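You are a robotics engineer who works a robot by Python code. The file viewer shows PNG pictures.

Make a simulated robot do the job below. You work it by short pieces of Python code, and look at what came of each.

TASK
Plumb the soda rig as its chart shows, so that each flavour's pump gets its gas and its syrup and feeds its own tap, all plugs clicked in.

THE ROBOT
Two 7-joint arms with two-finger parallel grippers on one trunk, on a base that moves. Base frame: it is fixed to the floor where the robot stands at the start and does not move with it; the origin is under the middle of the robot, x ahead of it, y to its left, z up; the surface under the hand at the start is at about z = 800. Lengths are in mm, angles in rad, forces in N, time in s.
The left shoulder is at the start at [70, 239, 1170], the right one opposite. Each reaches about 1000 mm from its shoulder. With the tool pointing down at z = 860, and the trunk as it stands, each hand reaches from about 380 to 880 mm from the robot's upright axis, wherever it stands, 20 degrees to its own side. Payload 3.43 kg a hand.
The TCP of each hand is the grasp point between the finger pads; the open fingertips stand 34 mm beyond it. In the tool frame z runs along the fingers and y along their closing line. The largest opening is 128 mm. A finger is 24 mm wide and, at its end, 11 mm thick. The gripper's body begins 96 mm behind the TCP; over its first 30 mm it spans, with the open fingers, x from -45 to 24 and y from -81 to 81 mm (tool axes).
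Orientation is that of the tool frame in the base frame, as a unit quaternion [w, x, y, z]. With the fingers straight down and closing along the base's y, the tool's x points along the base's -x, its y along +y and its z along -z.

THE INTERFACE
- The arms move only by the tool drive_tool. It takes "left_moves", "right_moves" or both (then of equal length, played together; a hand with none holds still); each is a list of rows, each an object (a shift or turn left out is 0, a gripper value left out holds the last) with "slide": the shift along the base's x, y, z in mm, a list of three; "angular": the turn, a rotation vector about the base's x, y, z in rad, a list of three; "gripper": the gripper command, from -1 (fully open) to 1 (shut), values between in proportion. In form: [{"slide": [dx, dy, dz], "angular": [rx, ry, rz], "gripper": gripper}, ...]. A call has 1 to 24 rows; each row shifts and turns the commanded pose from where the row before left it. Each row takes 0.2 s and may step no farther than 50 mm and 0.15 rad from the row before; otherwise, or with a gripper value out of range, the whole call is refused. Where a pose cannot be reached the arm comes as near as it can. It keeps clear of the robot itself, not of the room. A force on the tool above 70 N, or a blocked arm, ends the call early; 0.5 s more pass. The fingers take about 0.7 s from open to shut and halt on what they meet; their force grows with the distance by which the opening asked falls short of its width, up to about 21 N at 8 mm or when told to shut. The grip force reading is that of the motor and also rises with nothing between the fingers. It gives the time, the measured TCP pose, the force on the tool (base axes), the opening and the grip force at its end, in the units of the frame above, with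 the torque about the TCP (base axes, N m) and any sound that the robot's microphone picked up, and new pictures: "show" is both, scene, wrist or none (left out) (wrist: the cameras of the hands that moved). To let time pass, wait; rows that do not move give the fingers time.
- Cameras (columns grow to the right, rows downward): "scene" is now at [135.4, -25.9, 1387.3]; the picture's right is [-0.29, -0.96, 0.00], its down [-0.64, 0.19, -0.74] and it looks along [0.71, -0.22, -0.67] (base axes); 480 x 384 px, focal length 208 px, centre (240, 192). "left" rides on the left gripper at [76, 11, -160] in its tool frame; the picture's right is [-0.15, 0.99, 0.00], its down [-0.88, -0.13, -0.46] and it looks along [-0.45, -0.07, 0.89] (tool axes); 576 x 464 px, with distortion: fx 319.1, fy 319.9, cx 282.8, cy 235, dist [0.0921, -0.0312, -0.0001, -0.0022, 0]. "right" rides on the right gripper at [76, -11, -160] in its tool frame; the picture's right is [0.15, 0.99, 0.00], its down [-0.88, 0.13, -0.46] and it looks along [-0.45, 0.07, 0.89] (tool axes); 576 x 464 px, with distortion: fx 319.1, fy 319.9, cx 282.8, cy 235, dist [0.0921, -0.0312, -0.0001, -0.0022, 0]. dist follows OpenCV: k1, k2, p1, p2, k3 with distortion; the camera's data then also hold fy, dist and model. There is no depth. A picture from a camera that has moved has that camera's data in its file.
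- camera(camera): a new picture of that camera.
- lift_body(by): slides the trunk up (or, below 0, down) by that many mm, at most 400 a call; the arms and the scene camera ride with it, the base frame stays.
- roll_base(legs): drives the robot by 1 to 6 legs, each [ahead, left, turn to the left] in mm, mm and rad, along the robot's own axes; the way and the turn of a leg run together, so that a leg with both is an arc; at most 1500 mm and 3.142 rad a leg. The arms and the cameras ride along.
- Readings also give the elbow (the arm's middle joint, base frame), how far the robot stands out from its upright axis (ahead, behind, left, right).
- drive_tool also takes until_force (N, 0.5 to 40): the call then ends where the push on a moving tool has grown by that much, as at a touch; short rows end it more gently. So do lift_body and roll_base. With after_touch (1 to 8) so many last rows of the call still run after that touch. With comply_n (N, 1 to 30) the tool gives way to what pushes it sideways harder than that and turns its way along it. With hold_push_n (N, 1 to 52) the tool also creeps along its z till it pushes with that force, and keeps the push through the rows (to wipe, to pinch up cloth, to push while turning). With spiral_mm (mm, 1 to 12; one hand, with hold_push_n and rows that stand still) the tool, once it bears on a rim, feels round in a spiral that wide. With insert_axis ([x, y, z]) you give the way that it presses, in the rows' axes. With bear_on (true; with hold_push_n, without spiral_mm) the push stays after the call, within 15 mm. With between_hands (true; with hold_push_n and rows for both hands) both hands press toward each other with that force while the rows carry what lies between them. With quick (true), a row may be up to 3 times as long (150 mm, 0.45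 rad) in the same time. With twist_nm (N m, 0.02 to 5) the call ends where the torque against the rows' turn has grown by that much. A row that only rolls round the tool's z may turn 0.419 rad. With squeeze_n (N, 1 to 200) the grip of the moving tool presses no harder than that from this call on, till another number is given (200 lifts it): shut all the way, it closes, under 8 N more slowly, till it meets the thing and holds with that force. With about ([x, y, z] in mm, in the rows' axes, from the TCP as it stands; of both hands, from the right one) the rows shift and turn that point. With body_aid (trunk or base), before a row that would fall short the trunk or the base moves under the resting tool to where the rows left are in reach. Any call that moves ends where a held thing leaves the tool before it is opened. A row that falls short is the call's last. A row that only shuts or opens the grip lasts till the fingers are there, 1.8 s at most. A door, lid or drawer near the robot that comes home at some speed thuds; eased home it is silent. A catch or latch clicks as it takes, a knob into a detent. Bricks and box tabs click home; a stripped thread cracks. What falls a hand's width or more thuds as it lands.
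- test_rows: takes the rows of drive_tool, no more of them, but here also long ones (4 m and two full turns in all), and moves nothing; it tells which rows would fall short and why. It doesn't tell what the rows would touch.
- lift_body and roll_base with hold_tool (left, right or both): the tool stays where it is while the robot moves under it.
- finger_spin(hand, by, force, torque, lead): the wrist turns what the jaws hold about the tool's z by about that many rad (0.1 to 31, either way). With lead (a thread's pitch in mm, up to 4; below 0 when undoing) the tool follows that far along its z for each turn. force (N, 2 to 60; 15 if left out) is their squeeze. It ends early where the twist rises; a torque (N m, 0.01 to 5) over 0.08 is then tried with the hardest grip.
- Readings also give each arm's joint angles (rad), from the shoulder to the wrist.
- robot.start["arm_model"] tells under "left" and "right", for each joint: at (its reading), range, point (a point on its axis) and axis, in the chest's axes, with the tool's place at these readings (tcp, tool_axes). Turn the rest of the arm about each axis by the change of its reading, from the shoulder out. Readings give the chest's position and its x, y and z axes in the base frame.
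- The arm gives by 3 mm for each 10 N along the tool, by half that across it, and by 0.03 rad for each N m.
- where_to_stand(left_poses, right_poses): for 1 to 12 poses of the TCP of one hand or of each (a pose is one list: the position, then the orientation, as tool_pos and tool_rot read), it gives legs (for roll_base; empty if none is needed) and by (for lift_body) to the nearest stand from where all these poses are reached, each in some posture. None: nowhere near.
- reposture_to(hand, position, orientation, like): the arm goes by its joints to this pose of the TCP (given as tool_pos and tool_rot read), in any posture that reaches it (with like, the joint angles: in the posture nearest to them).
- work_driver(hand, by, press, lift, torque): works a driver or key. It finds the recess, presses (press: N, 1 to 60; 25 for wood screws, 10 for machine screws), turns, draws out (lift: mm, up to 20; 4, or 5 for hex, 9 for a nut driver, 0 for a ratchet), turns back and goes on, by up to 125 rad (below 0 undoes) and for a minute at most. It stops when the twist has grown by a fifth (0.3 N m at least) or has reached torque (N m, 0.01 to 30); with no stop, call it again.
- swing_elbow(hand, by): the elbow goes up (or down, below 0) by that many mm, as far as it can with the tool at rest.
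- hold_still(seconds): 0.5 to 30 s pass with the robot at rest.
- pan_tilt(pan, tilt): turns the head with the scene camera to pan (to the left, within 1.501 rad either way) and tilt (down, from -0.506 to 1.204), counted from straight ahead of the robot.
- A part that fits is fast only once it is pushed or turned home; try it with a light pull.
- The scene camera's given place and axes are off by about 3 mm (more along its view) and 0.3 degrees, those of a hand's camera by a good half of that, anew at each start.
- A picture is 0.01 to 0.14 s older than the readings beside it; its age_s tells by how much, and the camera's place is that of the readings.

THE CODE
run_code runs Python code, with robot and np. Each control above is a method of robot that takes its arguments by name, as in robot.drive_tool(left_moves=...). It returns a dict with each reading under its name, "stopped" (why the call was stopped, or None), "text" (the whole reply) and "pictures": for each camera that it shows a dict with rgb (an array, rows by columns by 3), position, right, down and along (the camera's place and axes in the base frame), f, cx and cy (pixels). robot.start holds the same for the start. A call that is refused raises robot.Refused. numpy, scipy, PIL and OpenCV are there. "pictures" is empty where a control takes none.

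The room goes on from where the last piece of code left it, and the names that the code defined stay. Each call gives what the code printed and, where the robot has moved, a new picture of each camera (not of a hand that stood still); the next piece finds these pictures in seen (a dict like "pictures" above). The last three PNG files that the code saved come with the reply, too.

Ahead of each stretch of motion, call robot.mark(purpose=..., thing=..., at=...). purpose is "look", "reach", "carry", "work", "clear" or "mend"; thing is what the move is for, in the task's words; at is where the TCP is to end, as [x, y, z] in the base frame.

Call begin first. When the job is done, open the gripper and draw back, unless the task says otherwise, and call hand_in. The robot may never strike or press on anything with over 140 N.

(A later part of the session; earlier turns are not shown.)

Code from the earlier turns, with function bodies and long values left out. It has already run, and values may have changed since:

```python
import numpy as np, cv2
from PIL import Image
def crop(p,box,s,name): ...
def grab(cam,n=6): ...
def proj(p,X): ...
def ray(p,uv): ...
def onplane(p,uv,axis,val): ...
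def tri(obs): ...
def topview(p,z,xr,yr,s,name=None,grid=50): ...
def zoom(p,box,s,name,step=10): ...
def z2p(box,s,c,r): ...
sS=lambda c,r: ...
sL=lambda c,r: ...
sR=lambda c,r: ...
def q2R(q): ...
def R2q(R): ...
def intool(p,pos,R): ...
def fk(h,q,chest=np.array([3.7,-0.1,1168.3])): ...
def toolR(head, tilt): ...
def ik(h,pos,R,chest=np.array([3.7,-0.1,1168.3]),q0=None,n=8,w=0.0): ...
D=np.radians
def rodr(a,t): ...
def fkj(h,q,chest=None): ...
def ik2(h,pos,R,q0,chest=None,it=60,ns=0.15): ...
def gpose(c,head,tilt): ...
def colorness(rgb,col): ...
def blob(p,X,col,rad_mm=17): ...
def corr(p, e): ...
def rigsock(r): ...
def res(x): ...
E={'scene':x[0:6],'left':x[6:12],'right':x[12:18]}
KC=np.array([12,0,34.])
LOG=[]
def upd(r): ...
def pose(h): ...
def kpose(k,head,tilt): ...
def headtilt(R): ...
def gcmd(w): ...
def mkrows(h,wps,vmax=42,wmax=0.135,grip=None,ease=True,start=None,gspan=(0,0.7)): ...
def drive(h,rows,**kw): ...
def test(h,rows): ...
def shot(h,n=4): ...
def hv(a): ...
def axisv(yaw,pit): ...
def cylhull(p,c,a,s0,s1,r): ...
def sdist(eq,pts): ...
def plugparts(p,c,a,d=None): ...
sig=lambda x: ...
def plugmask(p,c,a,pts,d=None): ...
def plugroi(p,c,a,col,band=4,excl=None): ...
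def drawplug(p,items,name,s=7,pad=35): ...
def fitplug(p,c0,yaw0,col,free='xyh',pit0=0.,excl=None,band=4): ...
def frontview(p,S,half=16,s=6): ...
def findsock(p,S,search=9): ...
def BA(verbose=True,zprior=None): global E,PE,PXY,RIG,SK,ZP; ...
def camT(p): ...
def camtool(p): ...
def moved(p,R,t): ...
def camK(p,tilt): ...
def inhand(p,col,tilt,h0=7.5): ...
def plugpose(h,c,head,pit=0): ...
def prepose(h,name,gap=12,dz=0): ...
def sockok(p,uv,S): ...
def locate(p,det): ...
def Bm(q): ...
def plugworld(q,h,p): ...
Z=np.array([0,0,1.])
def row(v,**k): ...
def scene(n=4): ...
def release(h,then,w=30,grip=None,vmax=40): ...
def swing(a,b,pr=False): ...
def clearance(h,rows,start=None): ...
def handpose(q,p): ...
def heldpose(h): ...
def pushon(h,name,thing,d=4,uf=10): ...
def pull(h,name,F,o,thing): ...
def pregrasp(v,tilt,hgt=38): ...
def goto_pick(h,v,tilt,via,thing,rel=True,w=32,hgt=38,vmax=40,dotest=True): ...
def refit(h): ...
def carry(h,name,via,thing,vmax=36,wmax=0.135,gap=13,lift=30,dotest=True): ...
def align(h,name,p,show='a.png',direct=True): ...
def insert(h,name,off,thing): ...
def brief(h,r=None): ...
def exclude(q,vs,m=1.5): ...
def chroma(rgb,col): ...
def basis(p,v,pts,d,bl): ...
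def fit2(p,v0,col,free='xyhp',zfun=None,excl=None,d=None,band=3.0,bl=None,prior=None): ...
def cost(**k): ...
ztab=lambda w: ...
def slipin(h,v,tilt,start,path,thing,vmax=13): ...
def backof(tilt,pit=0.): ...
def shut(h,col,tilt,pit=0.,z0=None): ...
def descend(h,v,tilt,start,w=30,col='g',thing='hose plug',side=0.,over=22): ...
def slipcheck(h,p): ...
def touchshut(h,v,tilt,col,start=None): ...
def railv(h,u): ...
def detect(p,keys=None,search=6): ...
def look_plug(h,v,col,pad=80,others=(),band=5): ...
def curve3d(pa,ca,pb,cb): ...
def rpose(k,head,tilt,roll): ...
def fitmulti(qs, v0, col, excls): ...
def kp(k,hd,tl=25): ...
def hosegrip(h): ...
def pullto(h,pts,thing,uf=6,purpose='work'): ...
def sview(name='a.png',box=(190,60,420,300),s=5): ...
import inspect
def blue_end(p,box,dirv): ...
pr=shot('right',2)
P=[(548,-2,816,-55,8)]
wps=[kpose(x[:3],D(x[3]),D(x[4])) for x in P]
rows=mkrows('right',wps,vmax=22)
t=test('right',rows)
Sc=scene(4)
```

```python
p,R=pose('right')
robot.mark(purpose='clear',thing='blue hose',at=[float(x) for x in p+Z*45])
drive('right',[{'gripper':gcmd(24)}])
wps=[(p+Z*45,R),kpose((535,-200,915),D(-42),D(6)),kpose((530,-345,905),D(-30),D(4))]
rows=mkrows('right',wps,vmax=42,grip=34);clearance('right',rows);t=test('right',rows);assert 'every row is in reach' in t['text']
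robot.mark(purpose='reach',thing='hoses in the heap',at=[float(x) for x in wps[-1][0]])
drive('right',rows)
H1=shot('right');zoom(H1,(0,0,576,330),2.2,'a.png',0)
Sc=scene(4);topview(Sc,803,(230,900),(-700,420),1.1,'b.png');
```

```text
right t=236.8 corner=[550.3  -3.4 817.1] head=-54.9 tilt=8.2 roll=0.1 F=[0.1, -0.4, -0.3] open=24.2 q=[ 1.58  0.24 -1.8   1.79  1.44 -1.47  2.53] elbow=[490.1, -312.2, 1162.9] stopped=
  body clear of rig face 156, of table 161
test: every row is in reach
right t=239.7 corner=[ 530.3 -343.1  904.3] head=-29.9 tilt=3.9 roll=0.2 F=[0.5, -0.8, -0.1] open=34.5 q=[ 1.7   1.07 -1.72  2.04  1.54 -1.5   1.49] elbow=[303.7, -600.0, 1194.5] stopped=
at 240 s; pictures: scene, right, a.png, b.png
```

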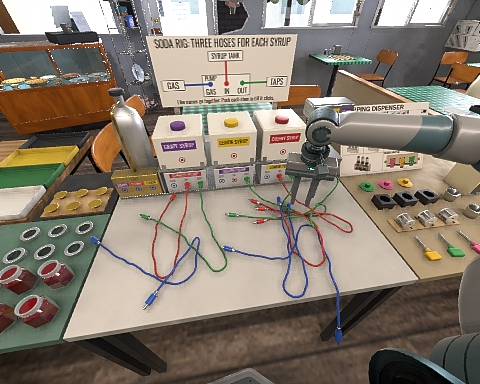

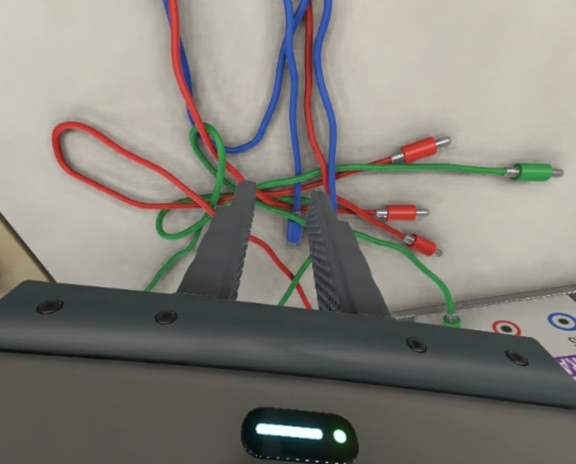

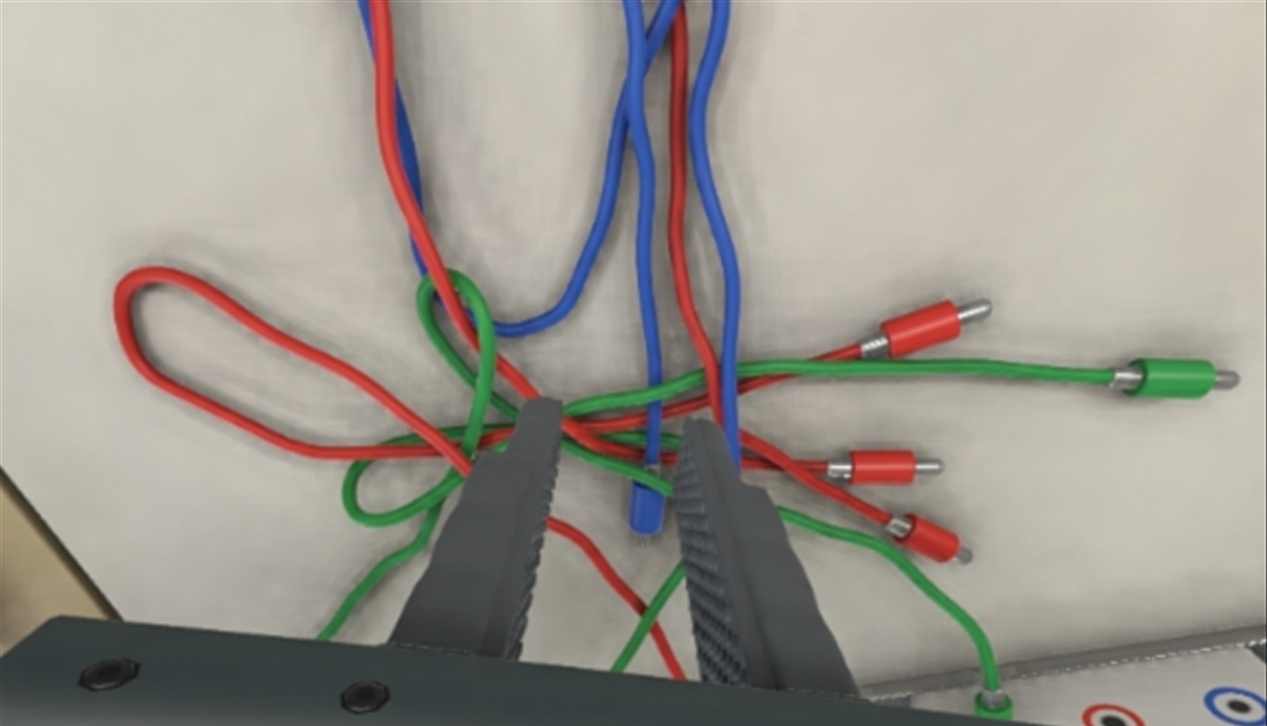

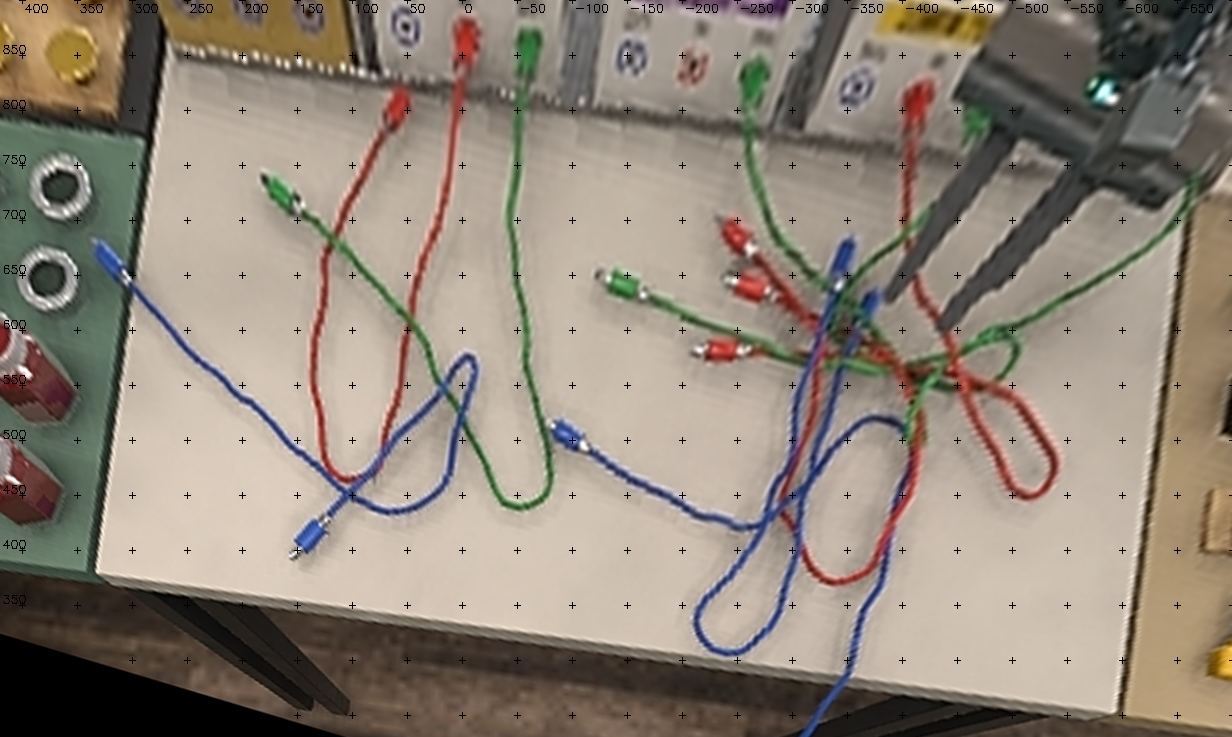

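```python
H1=shot('right',8)
zoom(H1,(140,100,300,260),7,'a.png',20)
zoom(H1,(270,130,450,280),6.5,'b.png',20)
zoom(H1,(250,0,350,80),8,'c.png',20);
```

```text
at 240 s; pictures: a.png, b.png, c.png
```

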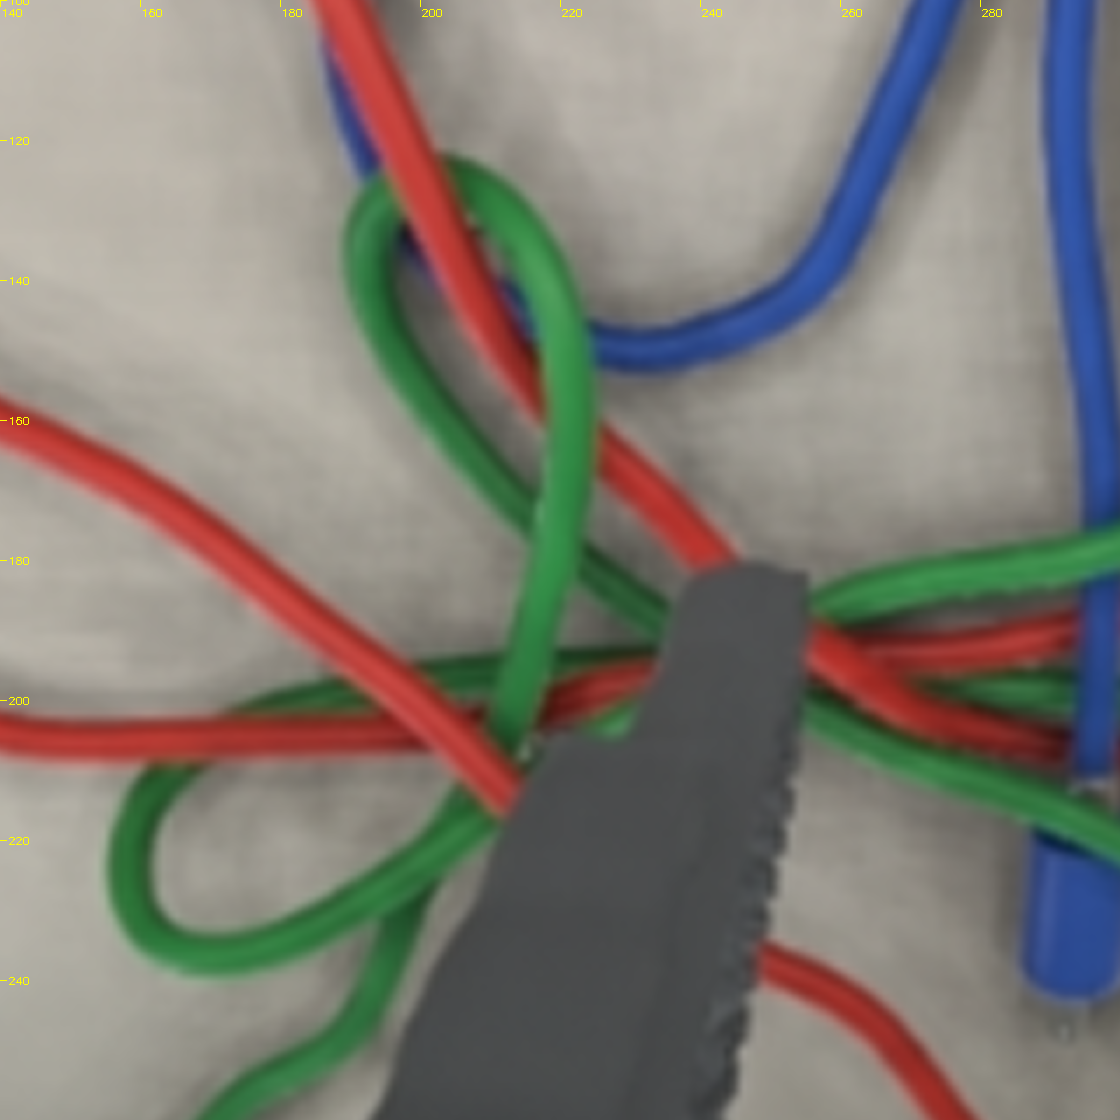

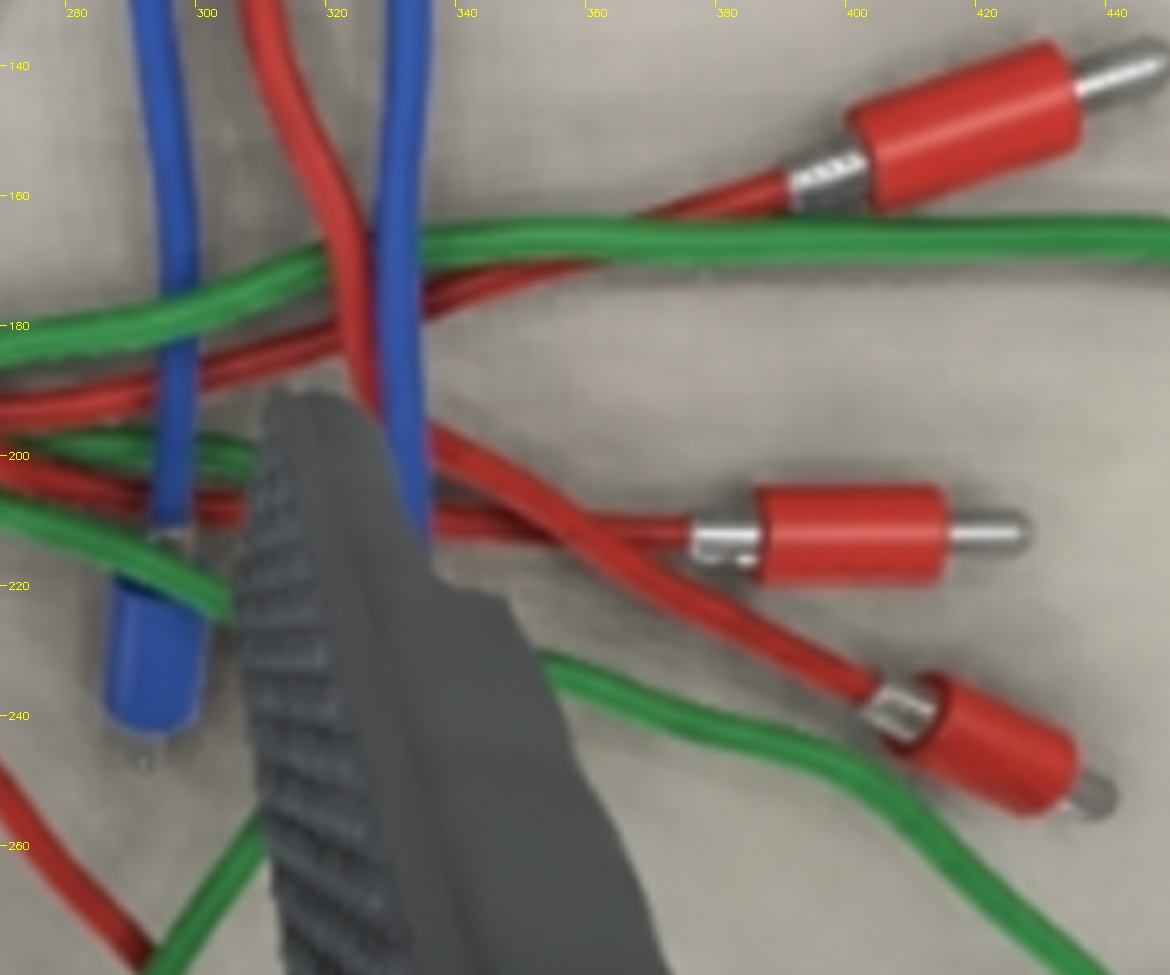

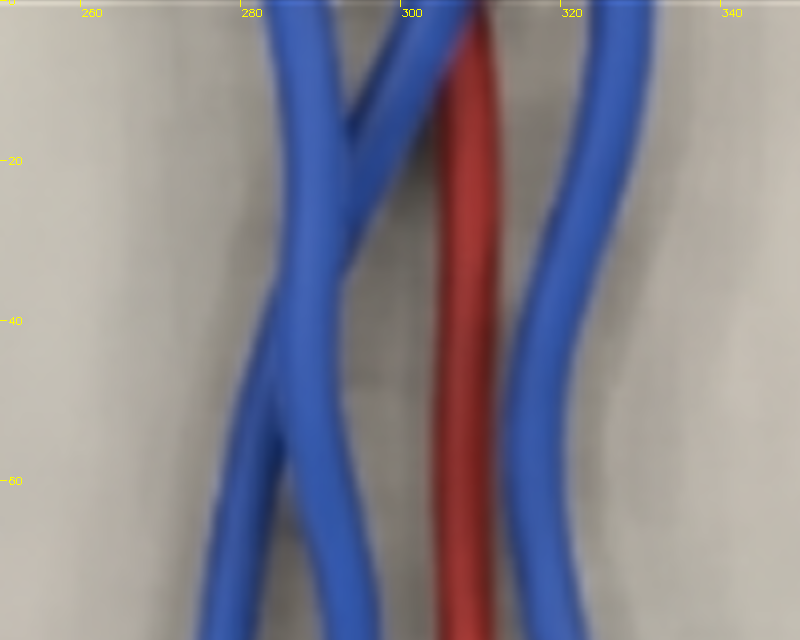

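```python
tp=kpose((452,-308,900),D(-22),D(3))
rows=mkrows('right',[tp],vmax=30);t=test('right',rows);assert 'every row is in reach' in t['text']
robot.mark(purpose='look',thing='crossing of the two blue hoses',at=[float(x) for x in tp[0]])
drive('right',rows)
H2=shot('right',8);zoom(H2,(130,0,430,230),4,'a.png',20);
```

```text
test: every row is in reach
right t=241.2 corner=[ 452.3 -309.4  899.8] head=-22.5 tilt=3.3 roll=-0.0 F=[-1.1, 0.0, 0.2] open=34.5 q=[ 1.71  1.1  -1.73  2.3   1.54 -1.51  1.58] elbow=[290.9, -605.8, 1191.9] stopped=
at 241 s; pictures: scene, right, a.png
```

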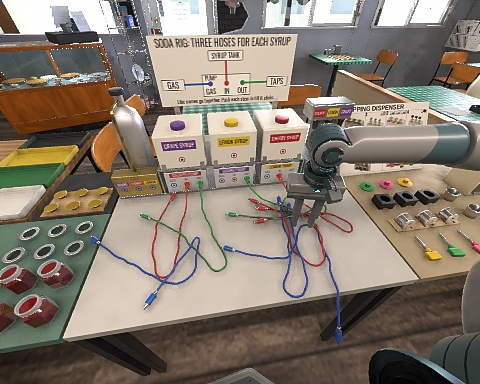

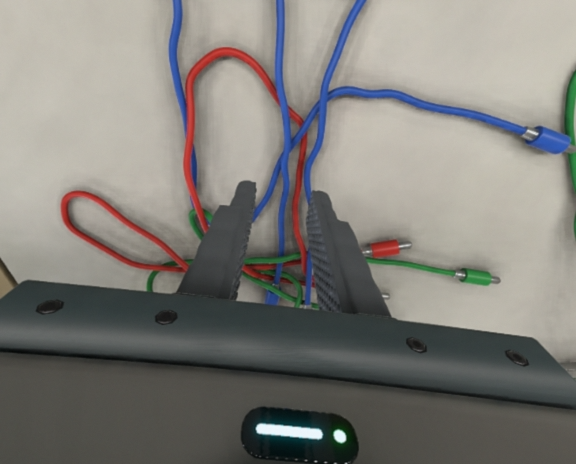

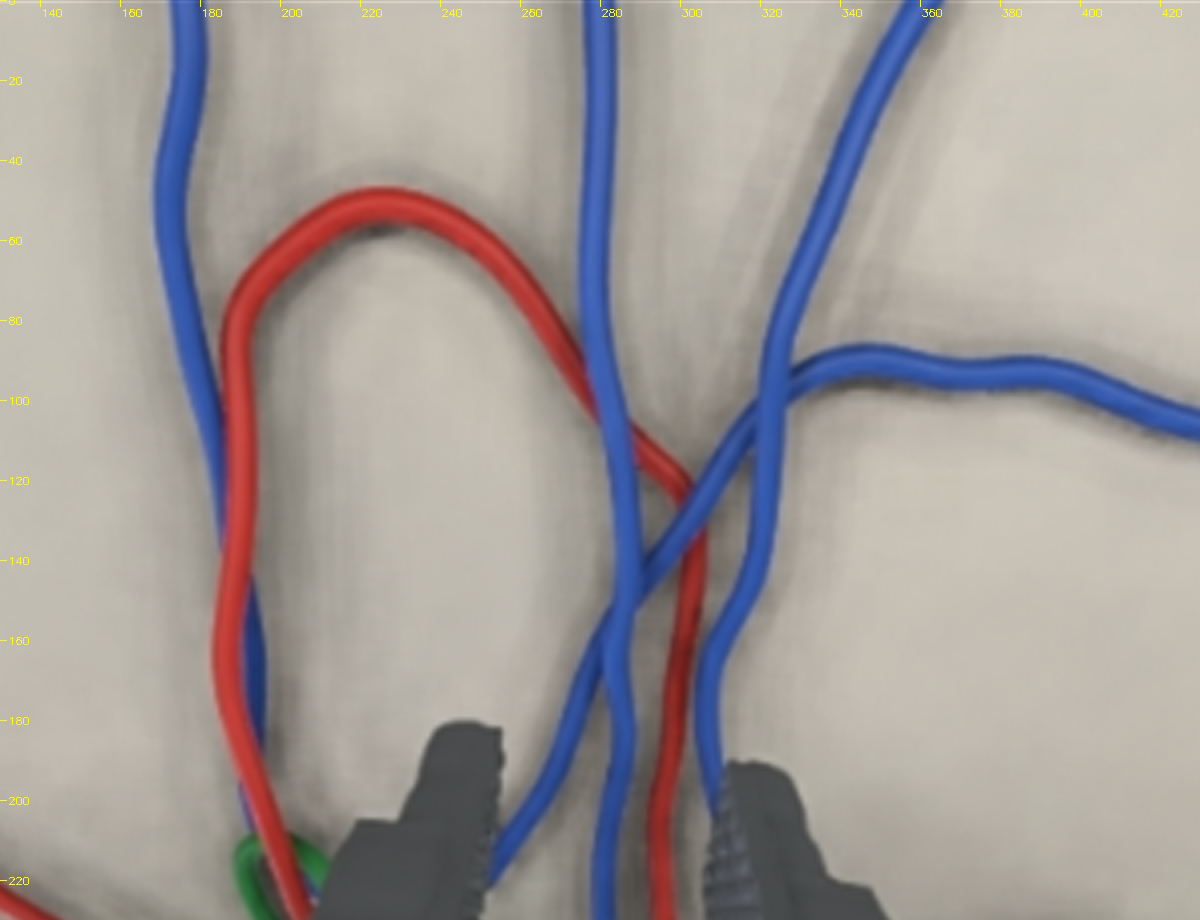

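```python
v=np.array([655,-340,812,D(-16),0.])
r=goto_pick('right',v,D(25),[(540,-318,900,-18,14)],'blue hose plug for lemon gas',rel=False,w=30,hgt=58)
H3=shot('right',6);zoom(H3,(130,0,430,230),4,'a.png',20);
```

```text
7 rows
  body clear of rig face 112, of table 171
test: every row is in reach
right t=243.3 corner=[ 642.3 -338.   857.6] head=-16.0 tilt=24.5 roll=-0.1 F=[-0.2, -0.3, 0.0] open=30.7 q=[ 1.6   0.97 -1.77  1.98  1.08 -1.3   1.39] elbow=[338.1, -576.9, 1168.5] stopped=
at 243 s; pictures: scene, right, a.png
```

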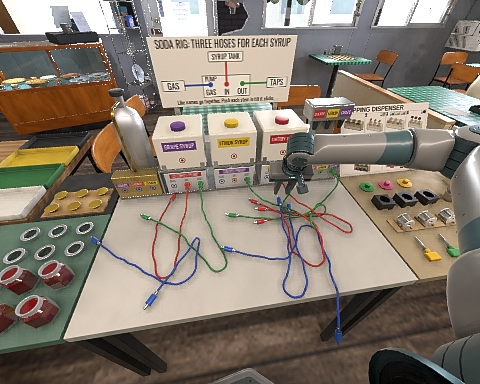

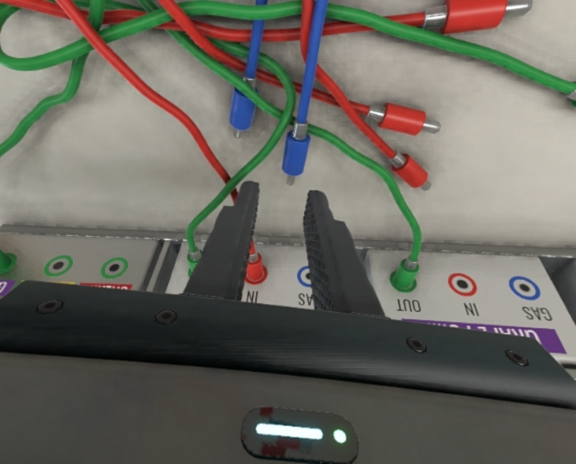

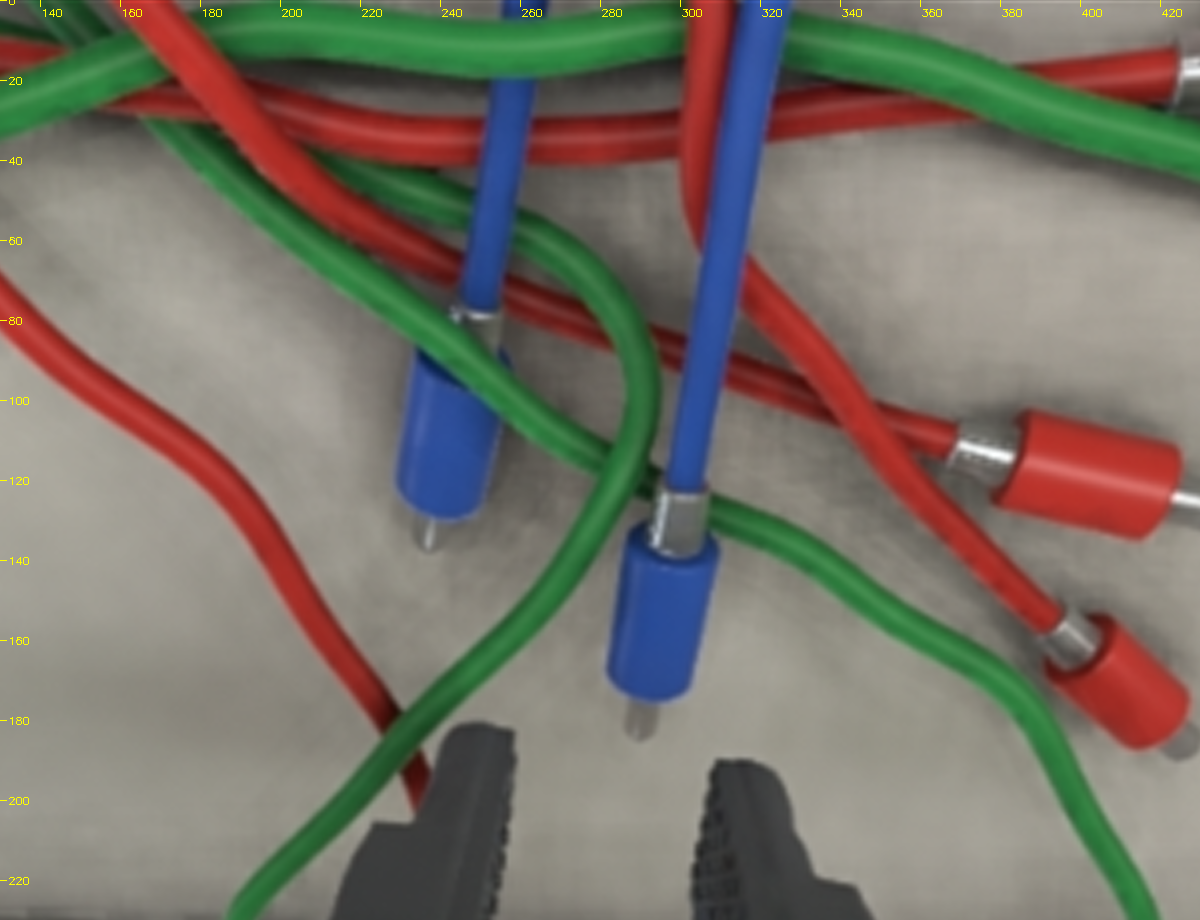

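```python
p=H3;det=detect(p);q=locate(p,det);hp=handpose(q,p);Sc=scene(8)
zoom(Sc,(268,188,308,222),24,'c.png',5)
v,e=fitplug(q,[655,-338,815],D(-16),'b',free='xyh',pit0=D(-15));print(v[:3],np.degrees(v[3:]),e)
for z in(812,816,820,824,828):
    c=onplane(q,proj(q,v[:3]),z);w,e=fit2(q,[*c,v[3],D(-15)],'b');print(z,w[:3].round(1),np.degrees(w[3:]).round(1),round(e,4),'scene',proj(Sc,w[:3]).round(1),'tip z',(w[:3]+28*axisv(w[3],w[4]))[2].round(1))
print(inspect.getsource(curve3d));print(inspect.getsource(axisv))
```

```text
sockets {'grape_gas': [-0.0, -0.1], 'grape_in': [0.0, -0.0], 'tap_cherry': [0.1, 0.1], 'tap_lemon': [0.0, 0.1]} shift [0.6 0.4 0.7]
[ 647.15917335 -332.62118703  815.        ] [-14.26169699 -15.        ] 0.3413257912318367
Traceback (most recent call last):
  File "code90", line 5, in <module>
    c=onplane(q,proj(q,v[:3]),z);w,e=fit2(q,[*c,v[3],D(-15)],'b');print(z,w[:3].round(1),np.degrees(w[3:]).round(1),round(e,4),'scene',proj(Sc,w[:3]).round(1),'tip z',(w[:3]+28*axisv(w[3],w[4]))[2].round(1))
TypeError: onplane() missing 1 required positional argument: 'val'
at 243 s; pictures: c.png
```

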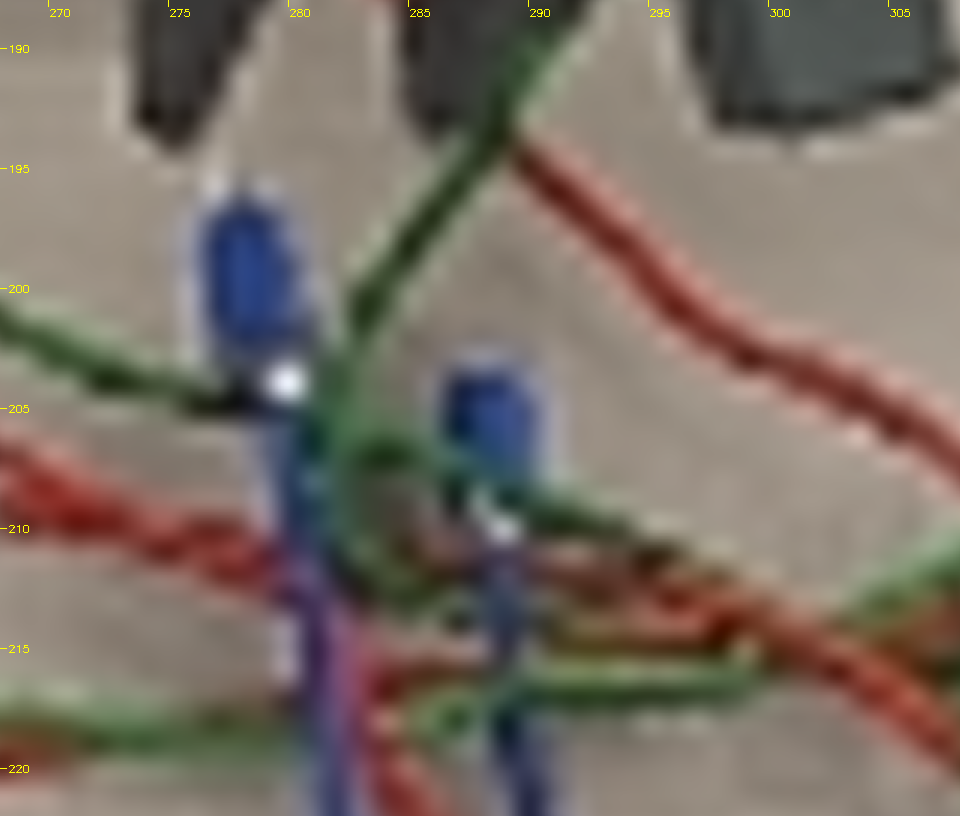

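```python
for z in(810,814,818,822,826):
    c=onplane(q,(295.5,153),2,z);w,e=fit2(q,[*c,D(-16),D(-15)],'b');w,e=fit2(q,w,'b');print(z,w[:3].round(1),np.degrees(w[3:]).round(1),round(e,4),'scene',proj(Sc,w[:3]).round(1),'tip z',(w[:3]+28*axisv(w[3],w[4]))[2].round(1))
w,e=fit2(q,w,'b',free='xyzhp');w,e=fit2(q,w,'b',free='xyzhp');print(w[:3].round(1),np.degrees(w[3:]).round(1),round(e,4))
drawplug(q,[(w[:3],axisv(w[3],w[4]))],'b.png',s=6,pad=60);
```

```text
810 [ 653.7 -333.9  810. ] [-17.   19.6] 0.1238 scene [276.9 201. ] tip z 819.4
814 [ 650.4 -333.4  814. ] [-16.9  18.3] 0.1015 scene [277.2 200.9] tip z 822.8
818 [ 647.2 -332.8  818. ] [-16.7  16.5] 0.0796 scene [277.6 200.7] tip z 826.0
822 [ 644.1 -332.3  822. ] [-16.5  14.3] 0.0621 scene [277.9 200.6] tip z 828.9
826 [ 640.9 -331.8  826. ] [-16.3  11.7] 0.0522 scene [278.3 200.4] tip z 831.7
[ 639.7 -331.6  827.5] [-16.2  10.8] 0.0514
at 243 s; pictures: b.png
```

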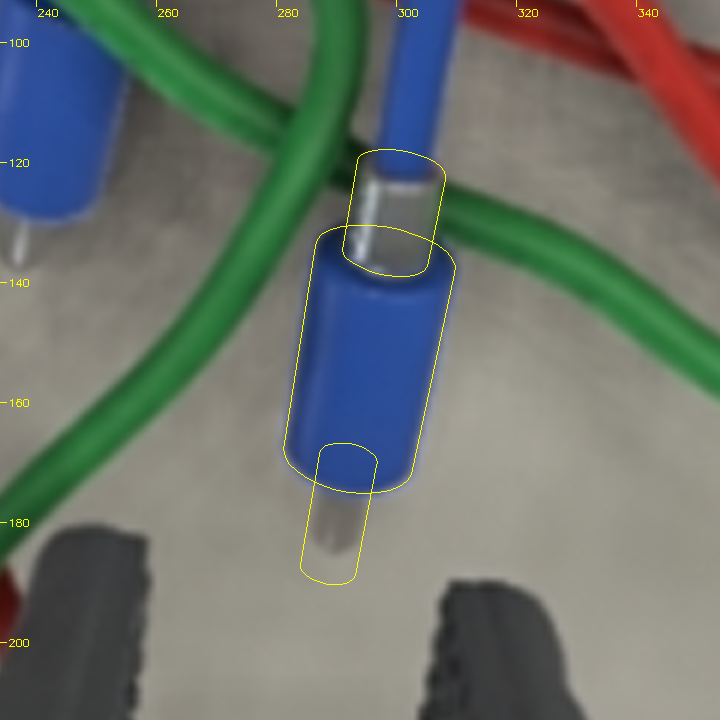

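```python
q1=locate(H1,detect(H1));q2=corr(H2,E['right'])
def s2(pts): return [(130+x/4,y/4) for x,y in pts]
G3L=s2([(640,400),(625,470),(590,545),(540,610),(470,675),(410,730)])
G2a=s2([(500,395),(560,440),(600,458),(725,517),(800,545),(880,610),(960,655)])
g3=[(322,240),(311,257),(303,268),(294,283),(283,302)]
g2=[(258,201),(275,209),(290,216),(305,222),(330,227),(353,231),(375,239),(400,248),(420,268)]
f=hv(w[3]);l=hv(w[3]+np.pi/2)
for nm,a,b in(('G3L',G3L,g3),('G2',G2a,g2)):
    X=curve3d(q,a,q1,b);print(nm)
    for x in X: d=x[:3]-w[:3];print('  ',x,'along',round(d@f,1),'left',round(d@l,1),'up',round(d[2],1))
for nm,uq in(('ferrule end',(301.3,122)),('hose',(305,85)),('hose',(313,30))):
    print(nm,curve3d(q,[uq],q1,[(331,130),(331,160),(331,180),(334,210),(336,240)]))
zoom(H2,(260,260,360,330),10,'a.png',10);print(proj(q2,w[:3]),proj(q2,w[:3]-22*axisv(w[3],w[4])))
```

```text
sockets {} shift [0. 0. 0.]
G3L
   [ 619.4 -333.9  795.3   22.4] along -18.8 left -7.9 up -32.2
   [ 632.3 -338.4  795.1   11.4] along -5.2 left -8.6 up -32.4
   [ 616.5 -339.1  840.7    0.5] along -20.2 left -13.7 up 13.2
   [ 660.9 -359.8  795.     0.1] along 28.2 left -21.2 up -32.5
   [ 669.3 -375.5  803.3    0. ] along 40.7 left -33.9 up -24.2
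   [ 634.4 -369.6  859.2    0. ] along 5.5 left -38.0 up 31.7
G2
   [ 597.9 -350.3  829.6    0.1] along -34.9 left -29.7 up 2.1
   [ 585.4 -336.   865.5    0.1] along -50.9 left -19.4 up 38.0
   [ 590.3 -332.1  861.9    0. ] along -47.3 left -14.3 up 34.4
   [ 595.1 -316.8  869.7    0. ] along -47.0 left 1.7 up 42.2
   [ 615.  -307.6  847.9    0.1] along -30.4 left 16.1 up 20.4
   [ 614.3 -297.5  865.1    0.1] along -33.9 left 25.6 up 37.6
   [ 634.8 -284.3  850.9    0.1] along -17.9 left 44.0 up 23.4
ferrule end [[ 604.4 -323.2  847.6    0.1]]
hose [[ 575.5 -318.2  865.5    0.1]]
hose [[ 561.9 -313.7  845.4    0. ]]
[306.98259446 319.06631624] [308.17870307 301.83679658]
at 243 s; pictures: a.png
```

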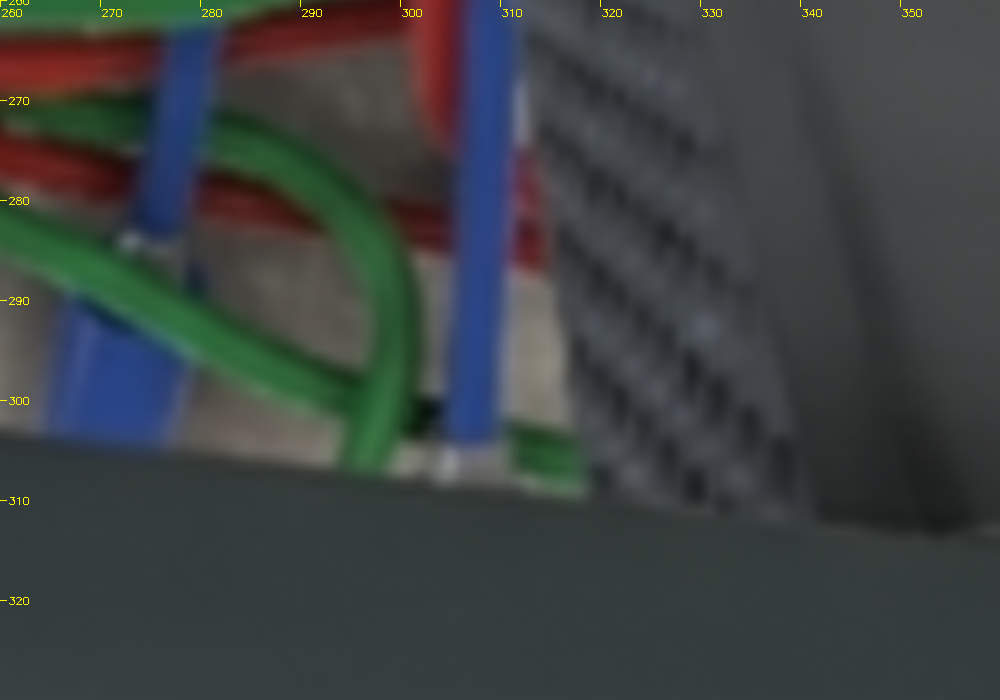

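```python
from scipy.ndimage import map_coordinates
def hwidth(p,uv,col,R=9):
    C,_=chroma(p['rgb'],col);best=None
    for ang in np.arange(0,180,6):
        n=np.array([np.cos(D(ang)),np.sin(D(ang))]);t=np.array([-n[1],n[0]]);s=np.arange(-R,R+.01,.1)
        P=np.array(uv)[None,None]+s[None,:,None]*n+np.arange(-2,2.1,1)[:,None,None]*t
        pr=map_coordinates(C,[P[...,1],P[...,0]],order=1).mean(0);i=len(s)//2;pk=pr[i-25:i+25].max();j=i-25+pr[i-25:i+25].argmax()
        bg=np.percentile(pr,8);th=bg+0.42*(pk-bg);a=j;b=j
        while a>0 and pr[a]>th:a-=1
        while b<len(s)-1 and pr[b]>th:b+=1
        if best is None or b-a<best[0]: best=(b-a,np.array(uv)+n*(s[a]+s[b])/2,n)
    wd,c,n=best;wd*=0.1;r1,r2=ray(p,c-n*wd/2),ray(p,c+n*wd/2)
    return c,np.arccos(r1@r2)
def hdepth(p,uv,col,dia=5.6):
    c,a=hwidth(p,uv,col);return p['position']+ray(p,c)*dia/a
print('blue',[hdepth(q,u,'b').round(0) for u in[(303,105),(308,65),(314,30)]])
print('red on table',[hdepth(q,u,'r').round(0) for u in s2([(900,425),(1000,565),(760,378)])])
for nm,a in(('G3L',G3L),('G2',G2a)):
    print(nm)
    for u in a:
        x=hdepth(q,u,'g');d=x-w[:3];print('  ',x.round(0),'along',round(d@f,1),'left',round(d@l,1),'up',round(d[2],1))
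print(tri([(q,(301.3,122)),(q2,(307.3,304.5))]),tri([(q,(287,116)),(q2,(297,301))]),tri([(q,(295.5,153)),(Sc,(278.3,199.7))]))
```

```text
blue [array([ 601., -322.,  837.]), array([ 584., -317.,  828.]), array([ 596., -315.,  742.])]
red on table [array([ 639., -291.,  776.]), array([ 644., -275.,  819.]), array([ 613., -313.,  805.])]
G3L
   [ 606. -331.  820.] along -32.6 left -8.6 up -7.2
   [ 589. -329.  866.] along -49.2 left -11.7 up 38.4
   [ 615. -340.  842.] along -21.7 left -14.7 up 14.9
   [ 639. -351.  822.] along 4.2 left -18.8 up -5.3
   [ 636. -362.  845.] along 4.6 left -30.5 up 17.6
   [ 689. -396.  799.] along 64.9 left -48.2 up -28.0
G2
   [ 670. -383.  690.] along 43.4 left -40.7 up -137.1
   [ 606. -343.  828.] along -29.1 left -20.0 up 0.6
   [ 638. -341.  783.] along 0.8 left -9.3 up -44.5
   [ 618. -319.  834.] along -24.2 left 6.3 up 6.8
   [ 628. -308.  830.] along -18.2 left 19.5 up 2.8
   [ 651. -292.  820.] along -0.3 left 40.9 up -8.0
   [ 662. -280.  815.] along 7.2 left 55.3 up -12.1
(array([ 612.27239857, -325.01455525,  834.75053085]), [array([-1.2, -0.1]), array([ 0.7, -0. ])]) (array([ 612.45679997, -335.11770277,  826.29511536]), [array([-2.7,  0. ]), array([ 1.5, -0.2])]) (array([ 638.02767149, -330.45646919,  831.47264957]), [array([0.6, 1.6]), array([0.2, 0.3])])
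at 243 s; pictures: none, as the robot has not moved
```

```python
w0=w.copy();w0[:3]=(639,-331.4,828.5);T=D(36)
k=w0[:3]-10.5*hv(w0[3]);k[2]=843
tp=kpose(k,w0[3],T);rows=mkrows('right',[tp],vmax=12,wmax=0.08,grip=24,start=hp)
robot.mark(purpose='reach',thing='blue hose plug for lemon gas',at=[float(x) for x in tp[0]])
drive('right',rows)
H4=shot('right',6);q4=locate(H4,detect(H4));hp=handpose(q4,H4)
for z in(824,827,830,833):
    c=onplane(q4,proj(q4,w0[:3]),2,z);u,e=fit2(q4,[*c,D(-16),D(5)],'b');u,e=fit2(q4,u,'b');print(z,u[:3].round(1),np.degrees(u[3:]).round(1),round(e,4),'in H3',(proj(q,u[:3])-proj(q,w[:3])).round(1))
u,e=fit2(q4,u,'b',free='xyzhp');u,e=fit2(q4,u,'b',free='xyzhp');print(u[:3].round(1),np.degrees(u[3:]).round(1),round(e,4))
print(tri([(q,proj(q,w[:3])),(q4,proj(q4,u[:3]))]),(hp[0]+hp[1]@KC).round(1))
drawplug(q4,[(u[:3],axisv(u[3],u[4]))],'b.png',s=6,pad=70);
```

```text
right t=244.9 corner=[ 630.3 -327.5  843.2] head=-15.9 tilt=36.5 roll=-0.2 F=[-0.2, -0.1, -0.6] open=24.5 q=[ 1.51  0.99 -1.8   2.16  0.73 -1.34  1.62] elbow=[332.2, -578.0, 1148.5] stopped=
  sockets {'grape_gas': [-0.0, 0.0], 'grape_in': [0.0, 0.0], 'tap_cherry': [0.1, 0.0], 'tap_lemon': [0.0, -0.0]} shift [1.4 0.1 1.3]
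824 [ 645.2 -333.2  824. ] [-16.3  10.2] 0.094 in H3 [-1.2  3.6]
827 [ 641.1 -332.3  827. ] [-16.2   8.7] 0.0963 in H3 [-0.7  1.4]
830 [ 637.  -331.3  830. ] [-16.1   7.3] 0.1039 in H3 [-0.2 -1. ]
833 [ 632.9 -330.4  833. ] [-16.1   5.9] 0.1154 in H3 [ 0.3 -3.4]
[ 647.  -333.7  822.6] [-16.3  10.8] 0.0939
(array([ 638.08518513, -331.42520144,  829.59983087]), [array([-0.2, -0. ]), array([0.2, 0. ])]) [ 629.7 -327.   843.5]
at 245 s; pictures: scene, right, b.png
```

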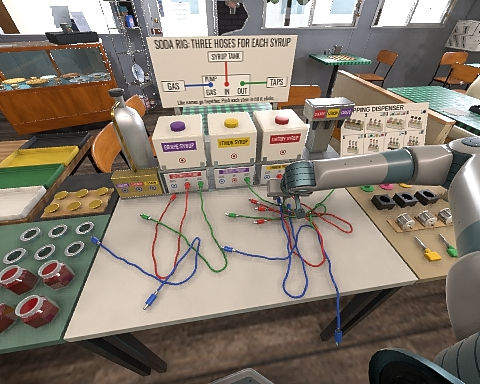

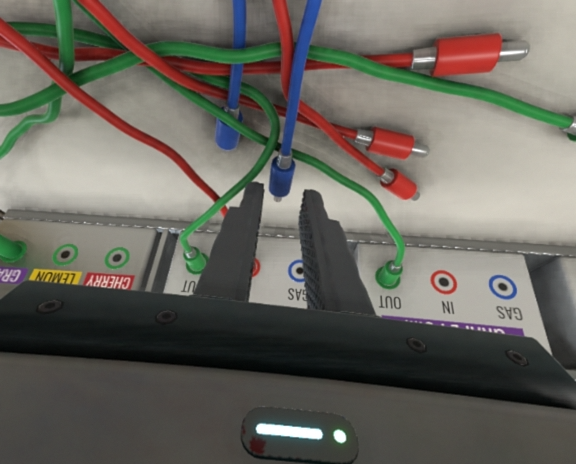

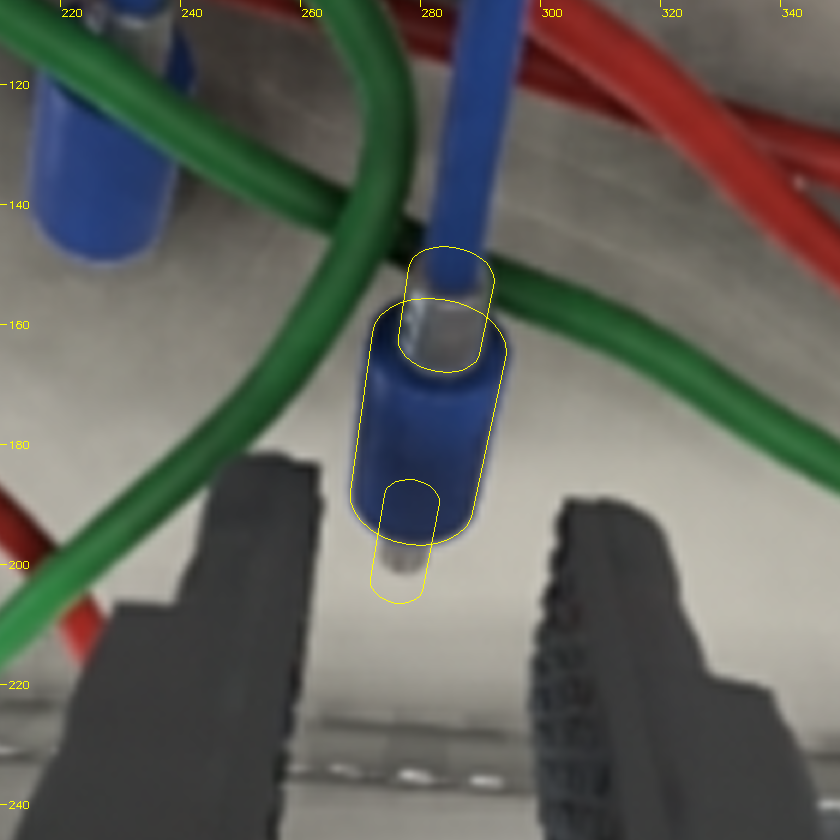

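```python
w0=np.array([638.1,-331.5,829.4,D(-16.2),D(6.5)])
k=w0[:3]-10.4*hv(w0[3])+0.8*hv(w0[3]+np.pi/2);k[2]=820.5
tp=kpose(k,w0[3],T);rows=mkrows('right',[tp],vmax=8,wmax=0.05,start=hp)
robot.mark(purpose='reach',thing='blue hose plug for lemon gas',at=[float(x) for x in tp[0]])
drive('right',rows)
H5=shot('right',6);q5=locate(H5,detect(H5));hp=handpose(q5,H5);print((hp[0]+hp[1]@KC).round(1))
drawplug(q5,[(w0[:3],axisv(w0[3],w0[4]))],'b.png',s=6,pad=70);
```

```text
right t=246.3 corner=[ 629.5 -328.   822.6] head=-16.4 tilt=36.2 roll=0.2 F=[0.6, -1.1, 1.5] open=24.3 q=[ 1.51  0.98 -1.85  2.14  0.71 -1.32  1.66] elbow=[334.0, -575.8, 1141.8] stopped=
  sockets {'grape_gas': [-0.0, 0.0], 'grape_in': [-0.0, 0.0], 'tap_cherry': [0.1, -0.1]} shift [ 0.8 -0.3  0.9]
[ 629.2 -328.3  822. ]
at 246 s; pictures: scene, right, b.png
```

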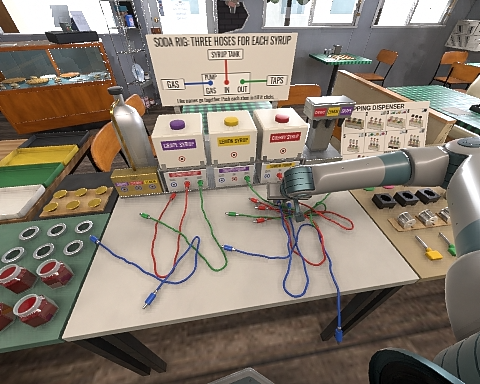

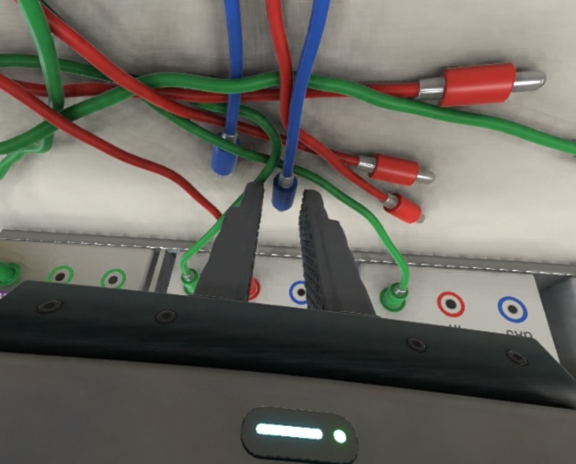

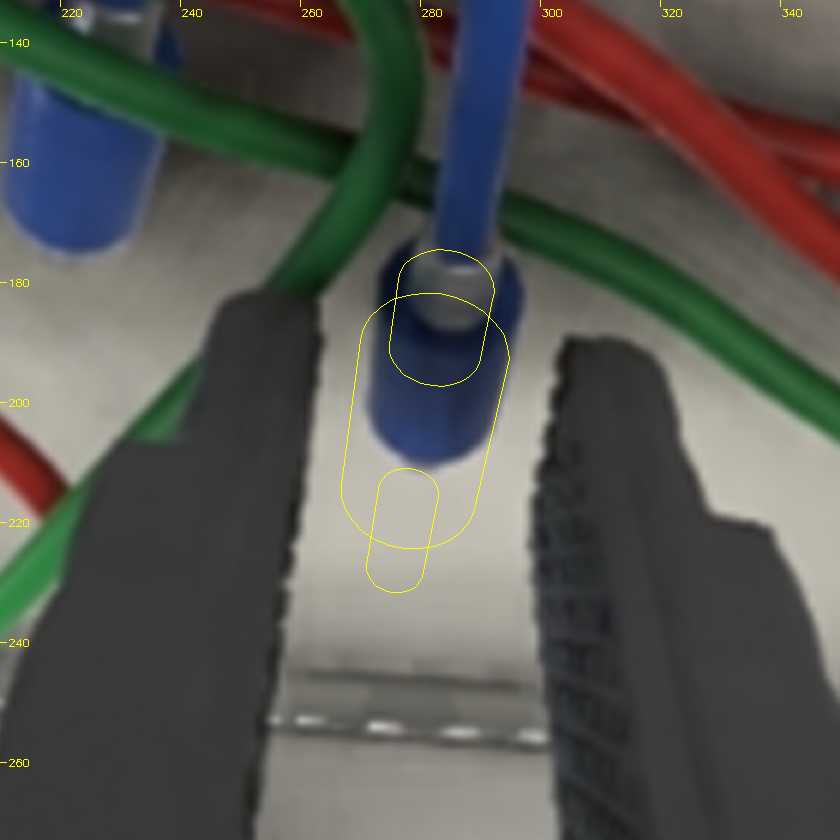

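```python
for z in(814,817,820,823):
    c=onplane(q5,(283.5,191),2,z);u,e=fit2(q5,[*c,D(-16),D(-3)],'b');u,e=fit2(q5,u,'b');d=u[:3]-w0[:3];print(z,u[:3].round(1),np.degrees(u[3:]).round(1),round(e,4),'along',(d@f).round(1),'left',(d@l).round(1))
u,e=fit2(q5,u,'b',free='xyzhp');u,e=fit2(q5,u,'b',free='xyzhp');print(u[:3].round(1),np.degrees(u[3:]).round(1),round(e,4))
drawplug(q5,[(u[:3],axisv(u[3],u[4]))],'b.png',s=6,pad=70);
```

```text
814 [ 646.7 -332.   814. ] [-15.2  -2.1] 0.103 along 8.4 left 1.9
817 [ 642.2 -331.   817. ] [-15.1  -3.3] 0.1038 along 3.8 left 1.6
820 [ 637.7 -330.   820. ] [-15.   -4.4] 0.1095 along -0.8 left 1.4
823 [ 633.2 -329.   823. ] [-14.9  -5.5] 0.1186 along -5.4 left 1.1
[ 647.1 -332.1  813.7] [-15.2  -2. ] 0.1036
at 246 s; pictures: b.png
```

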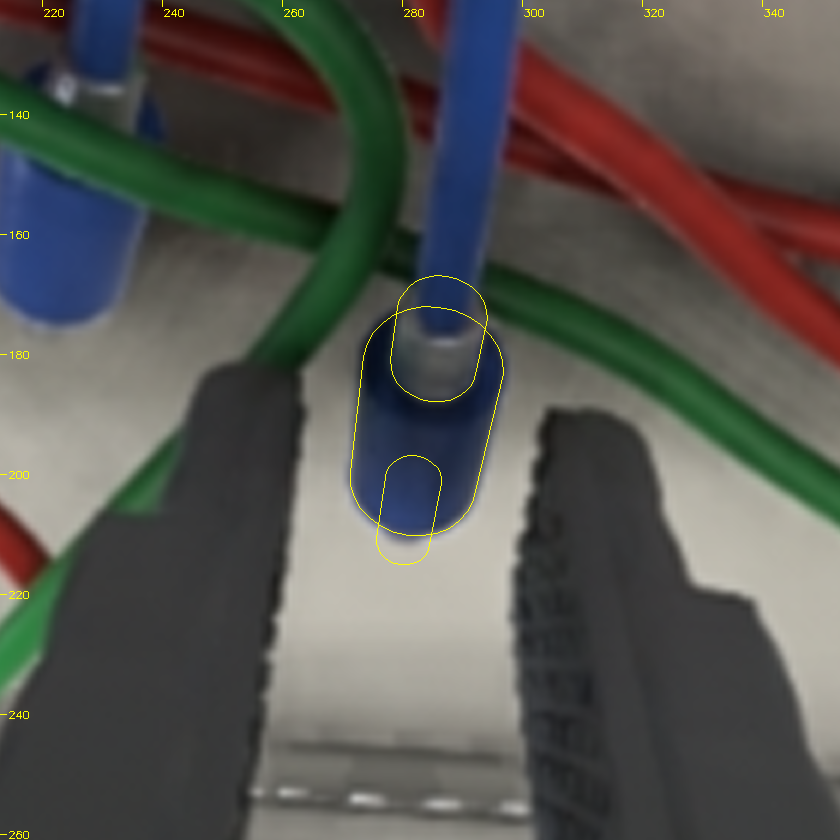

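```python
rows=[];st=hp
for a,b,z in[(-4,1.5,836),(13,2.0,834),(14,2.2,820.5),(-10.4,2.2,820.3)]:
    k=w0[:3]+a*f+b*l;k[2]=z;tp=kpose(k,w0[3],T);rows+=mkrows('right',[tp],vmax=9,wmax=0.1,start=st,ease=False);st=tp
robot.mark(purpose='mend',thing='blue hose plug for lemon gas',at=[float(x) for x in tp[0]])
drive('right',rows)
H5=shot('right',6);q5=locate(H5,detect(H5));hp=handpose(q5,H5);print((hp[0]+hp[1]@KC).round(1))
drawplug(q5,[(w0[:3],axisv(w0[3],w0[4]))],'b.png',s=6,pad=70);
```

```text
right t=248.6 corner=[ 630.2 -326.8  820.1] head=-16.3 tilt=36.2 roll=0.0 F=[3.6, 0.1, 0.8] open=24.3 q=[ 1.5   0.97 -1.85  2.14  0.69 -1.31  1.67] elbow=[337.8, -576.7, 1137.9] stopped=
  sockets {'grape_gas': [-0.2, -0.0], 'grape_in': [0.0, -0.0], 'lemon_gas': [0.1, 0.0]} shift [-0.4 -0.3  1.3]
[ 629.2 -326.   819.4]
at 249 s; pictures: scene, b.png
```

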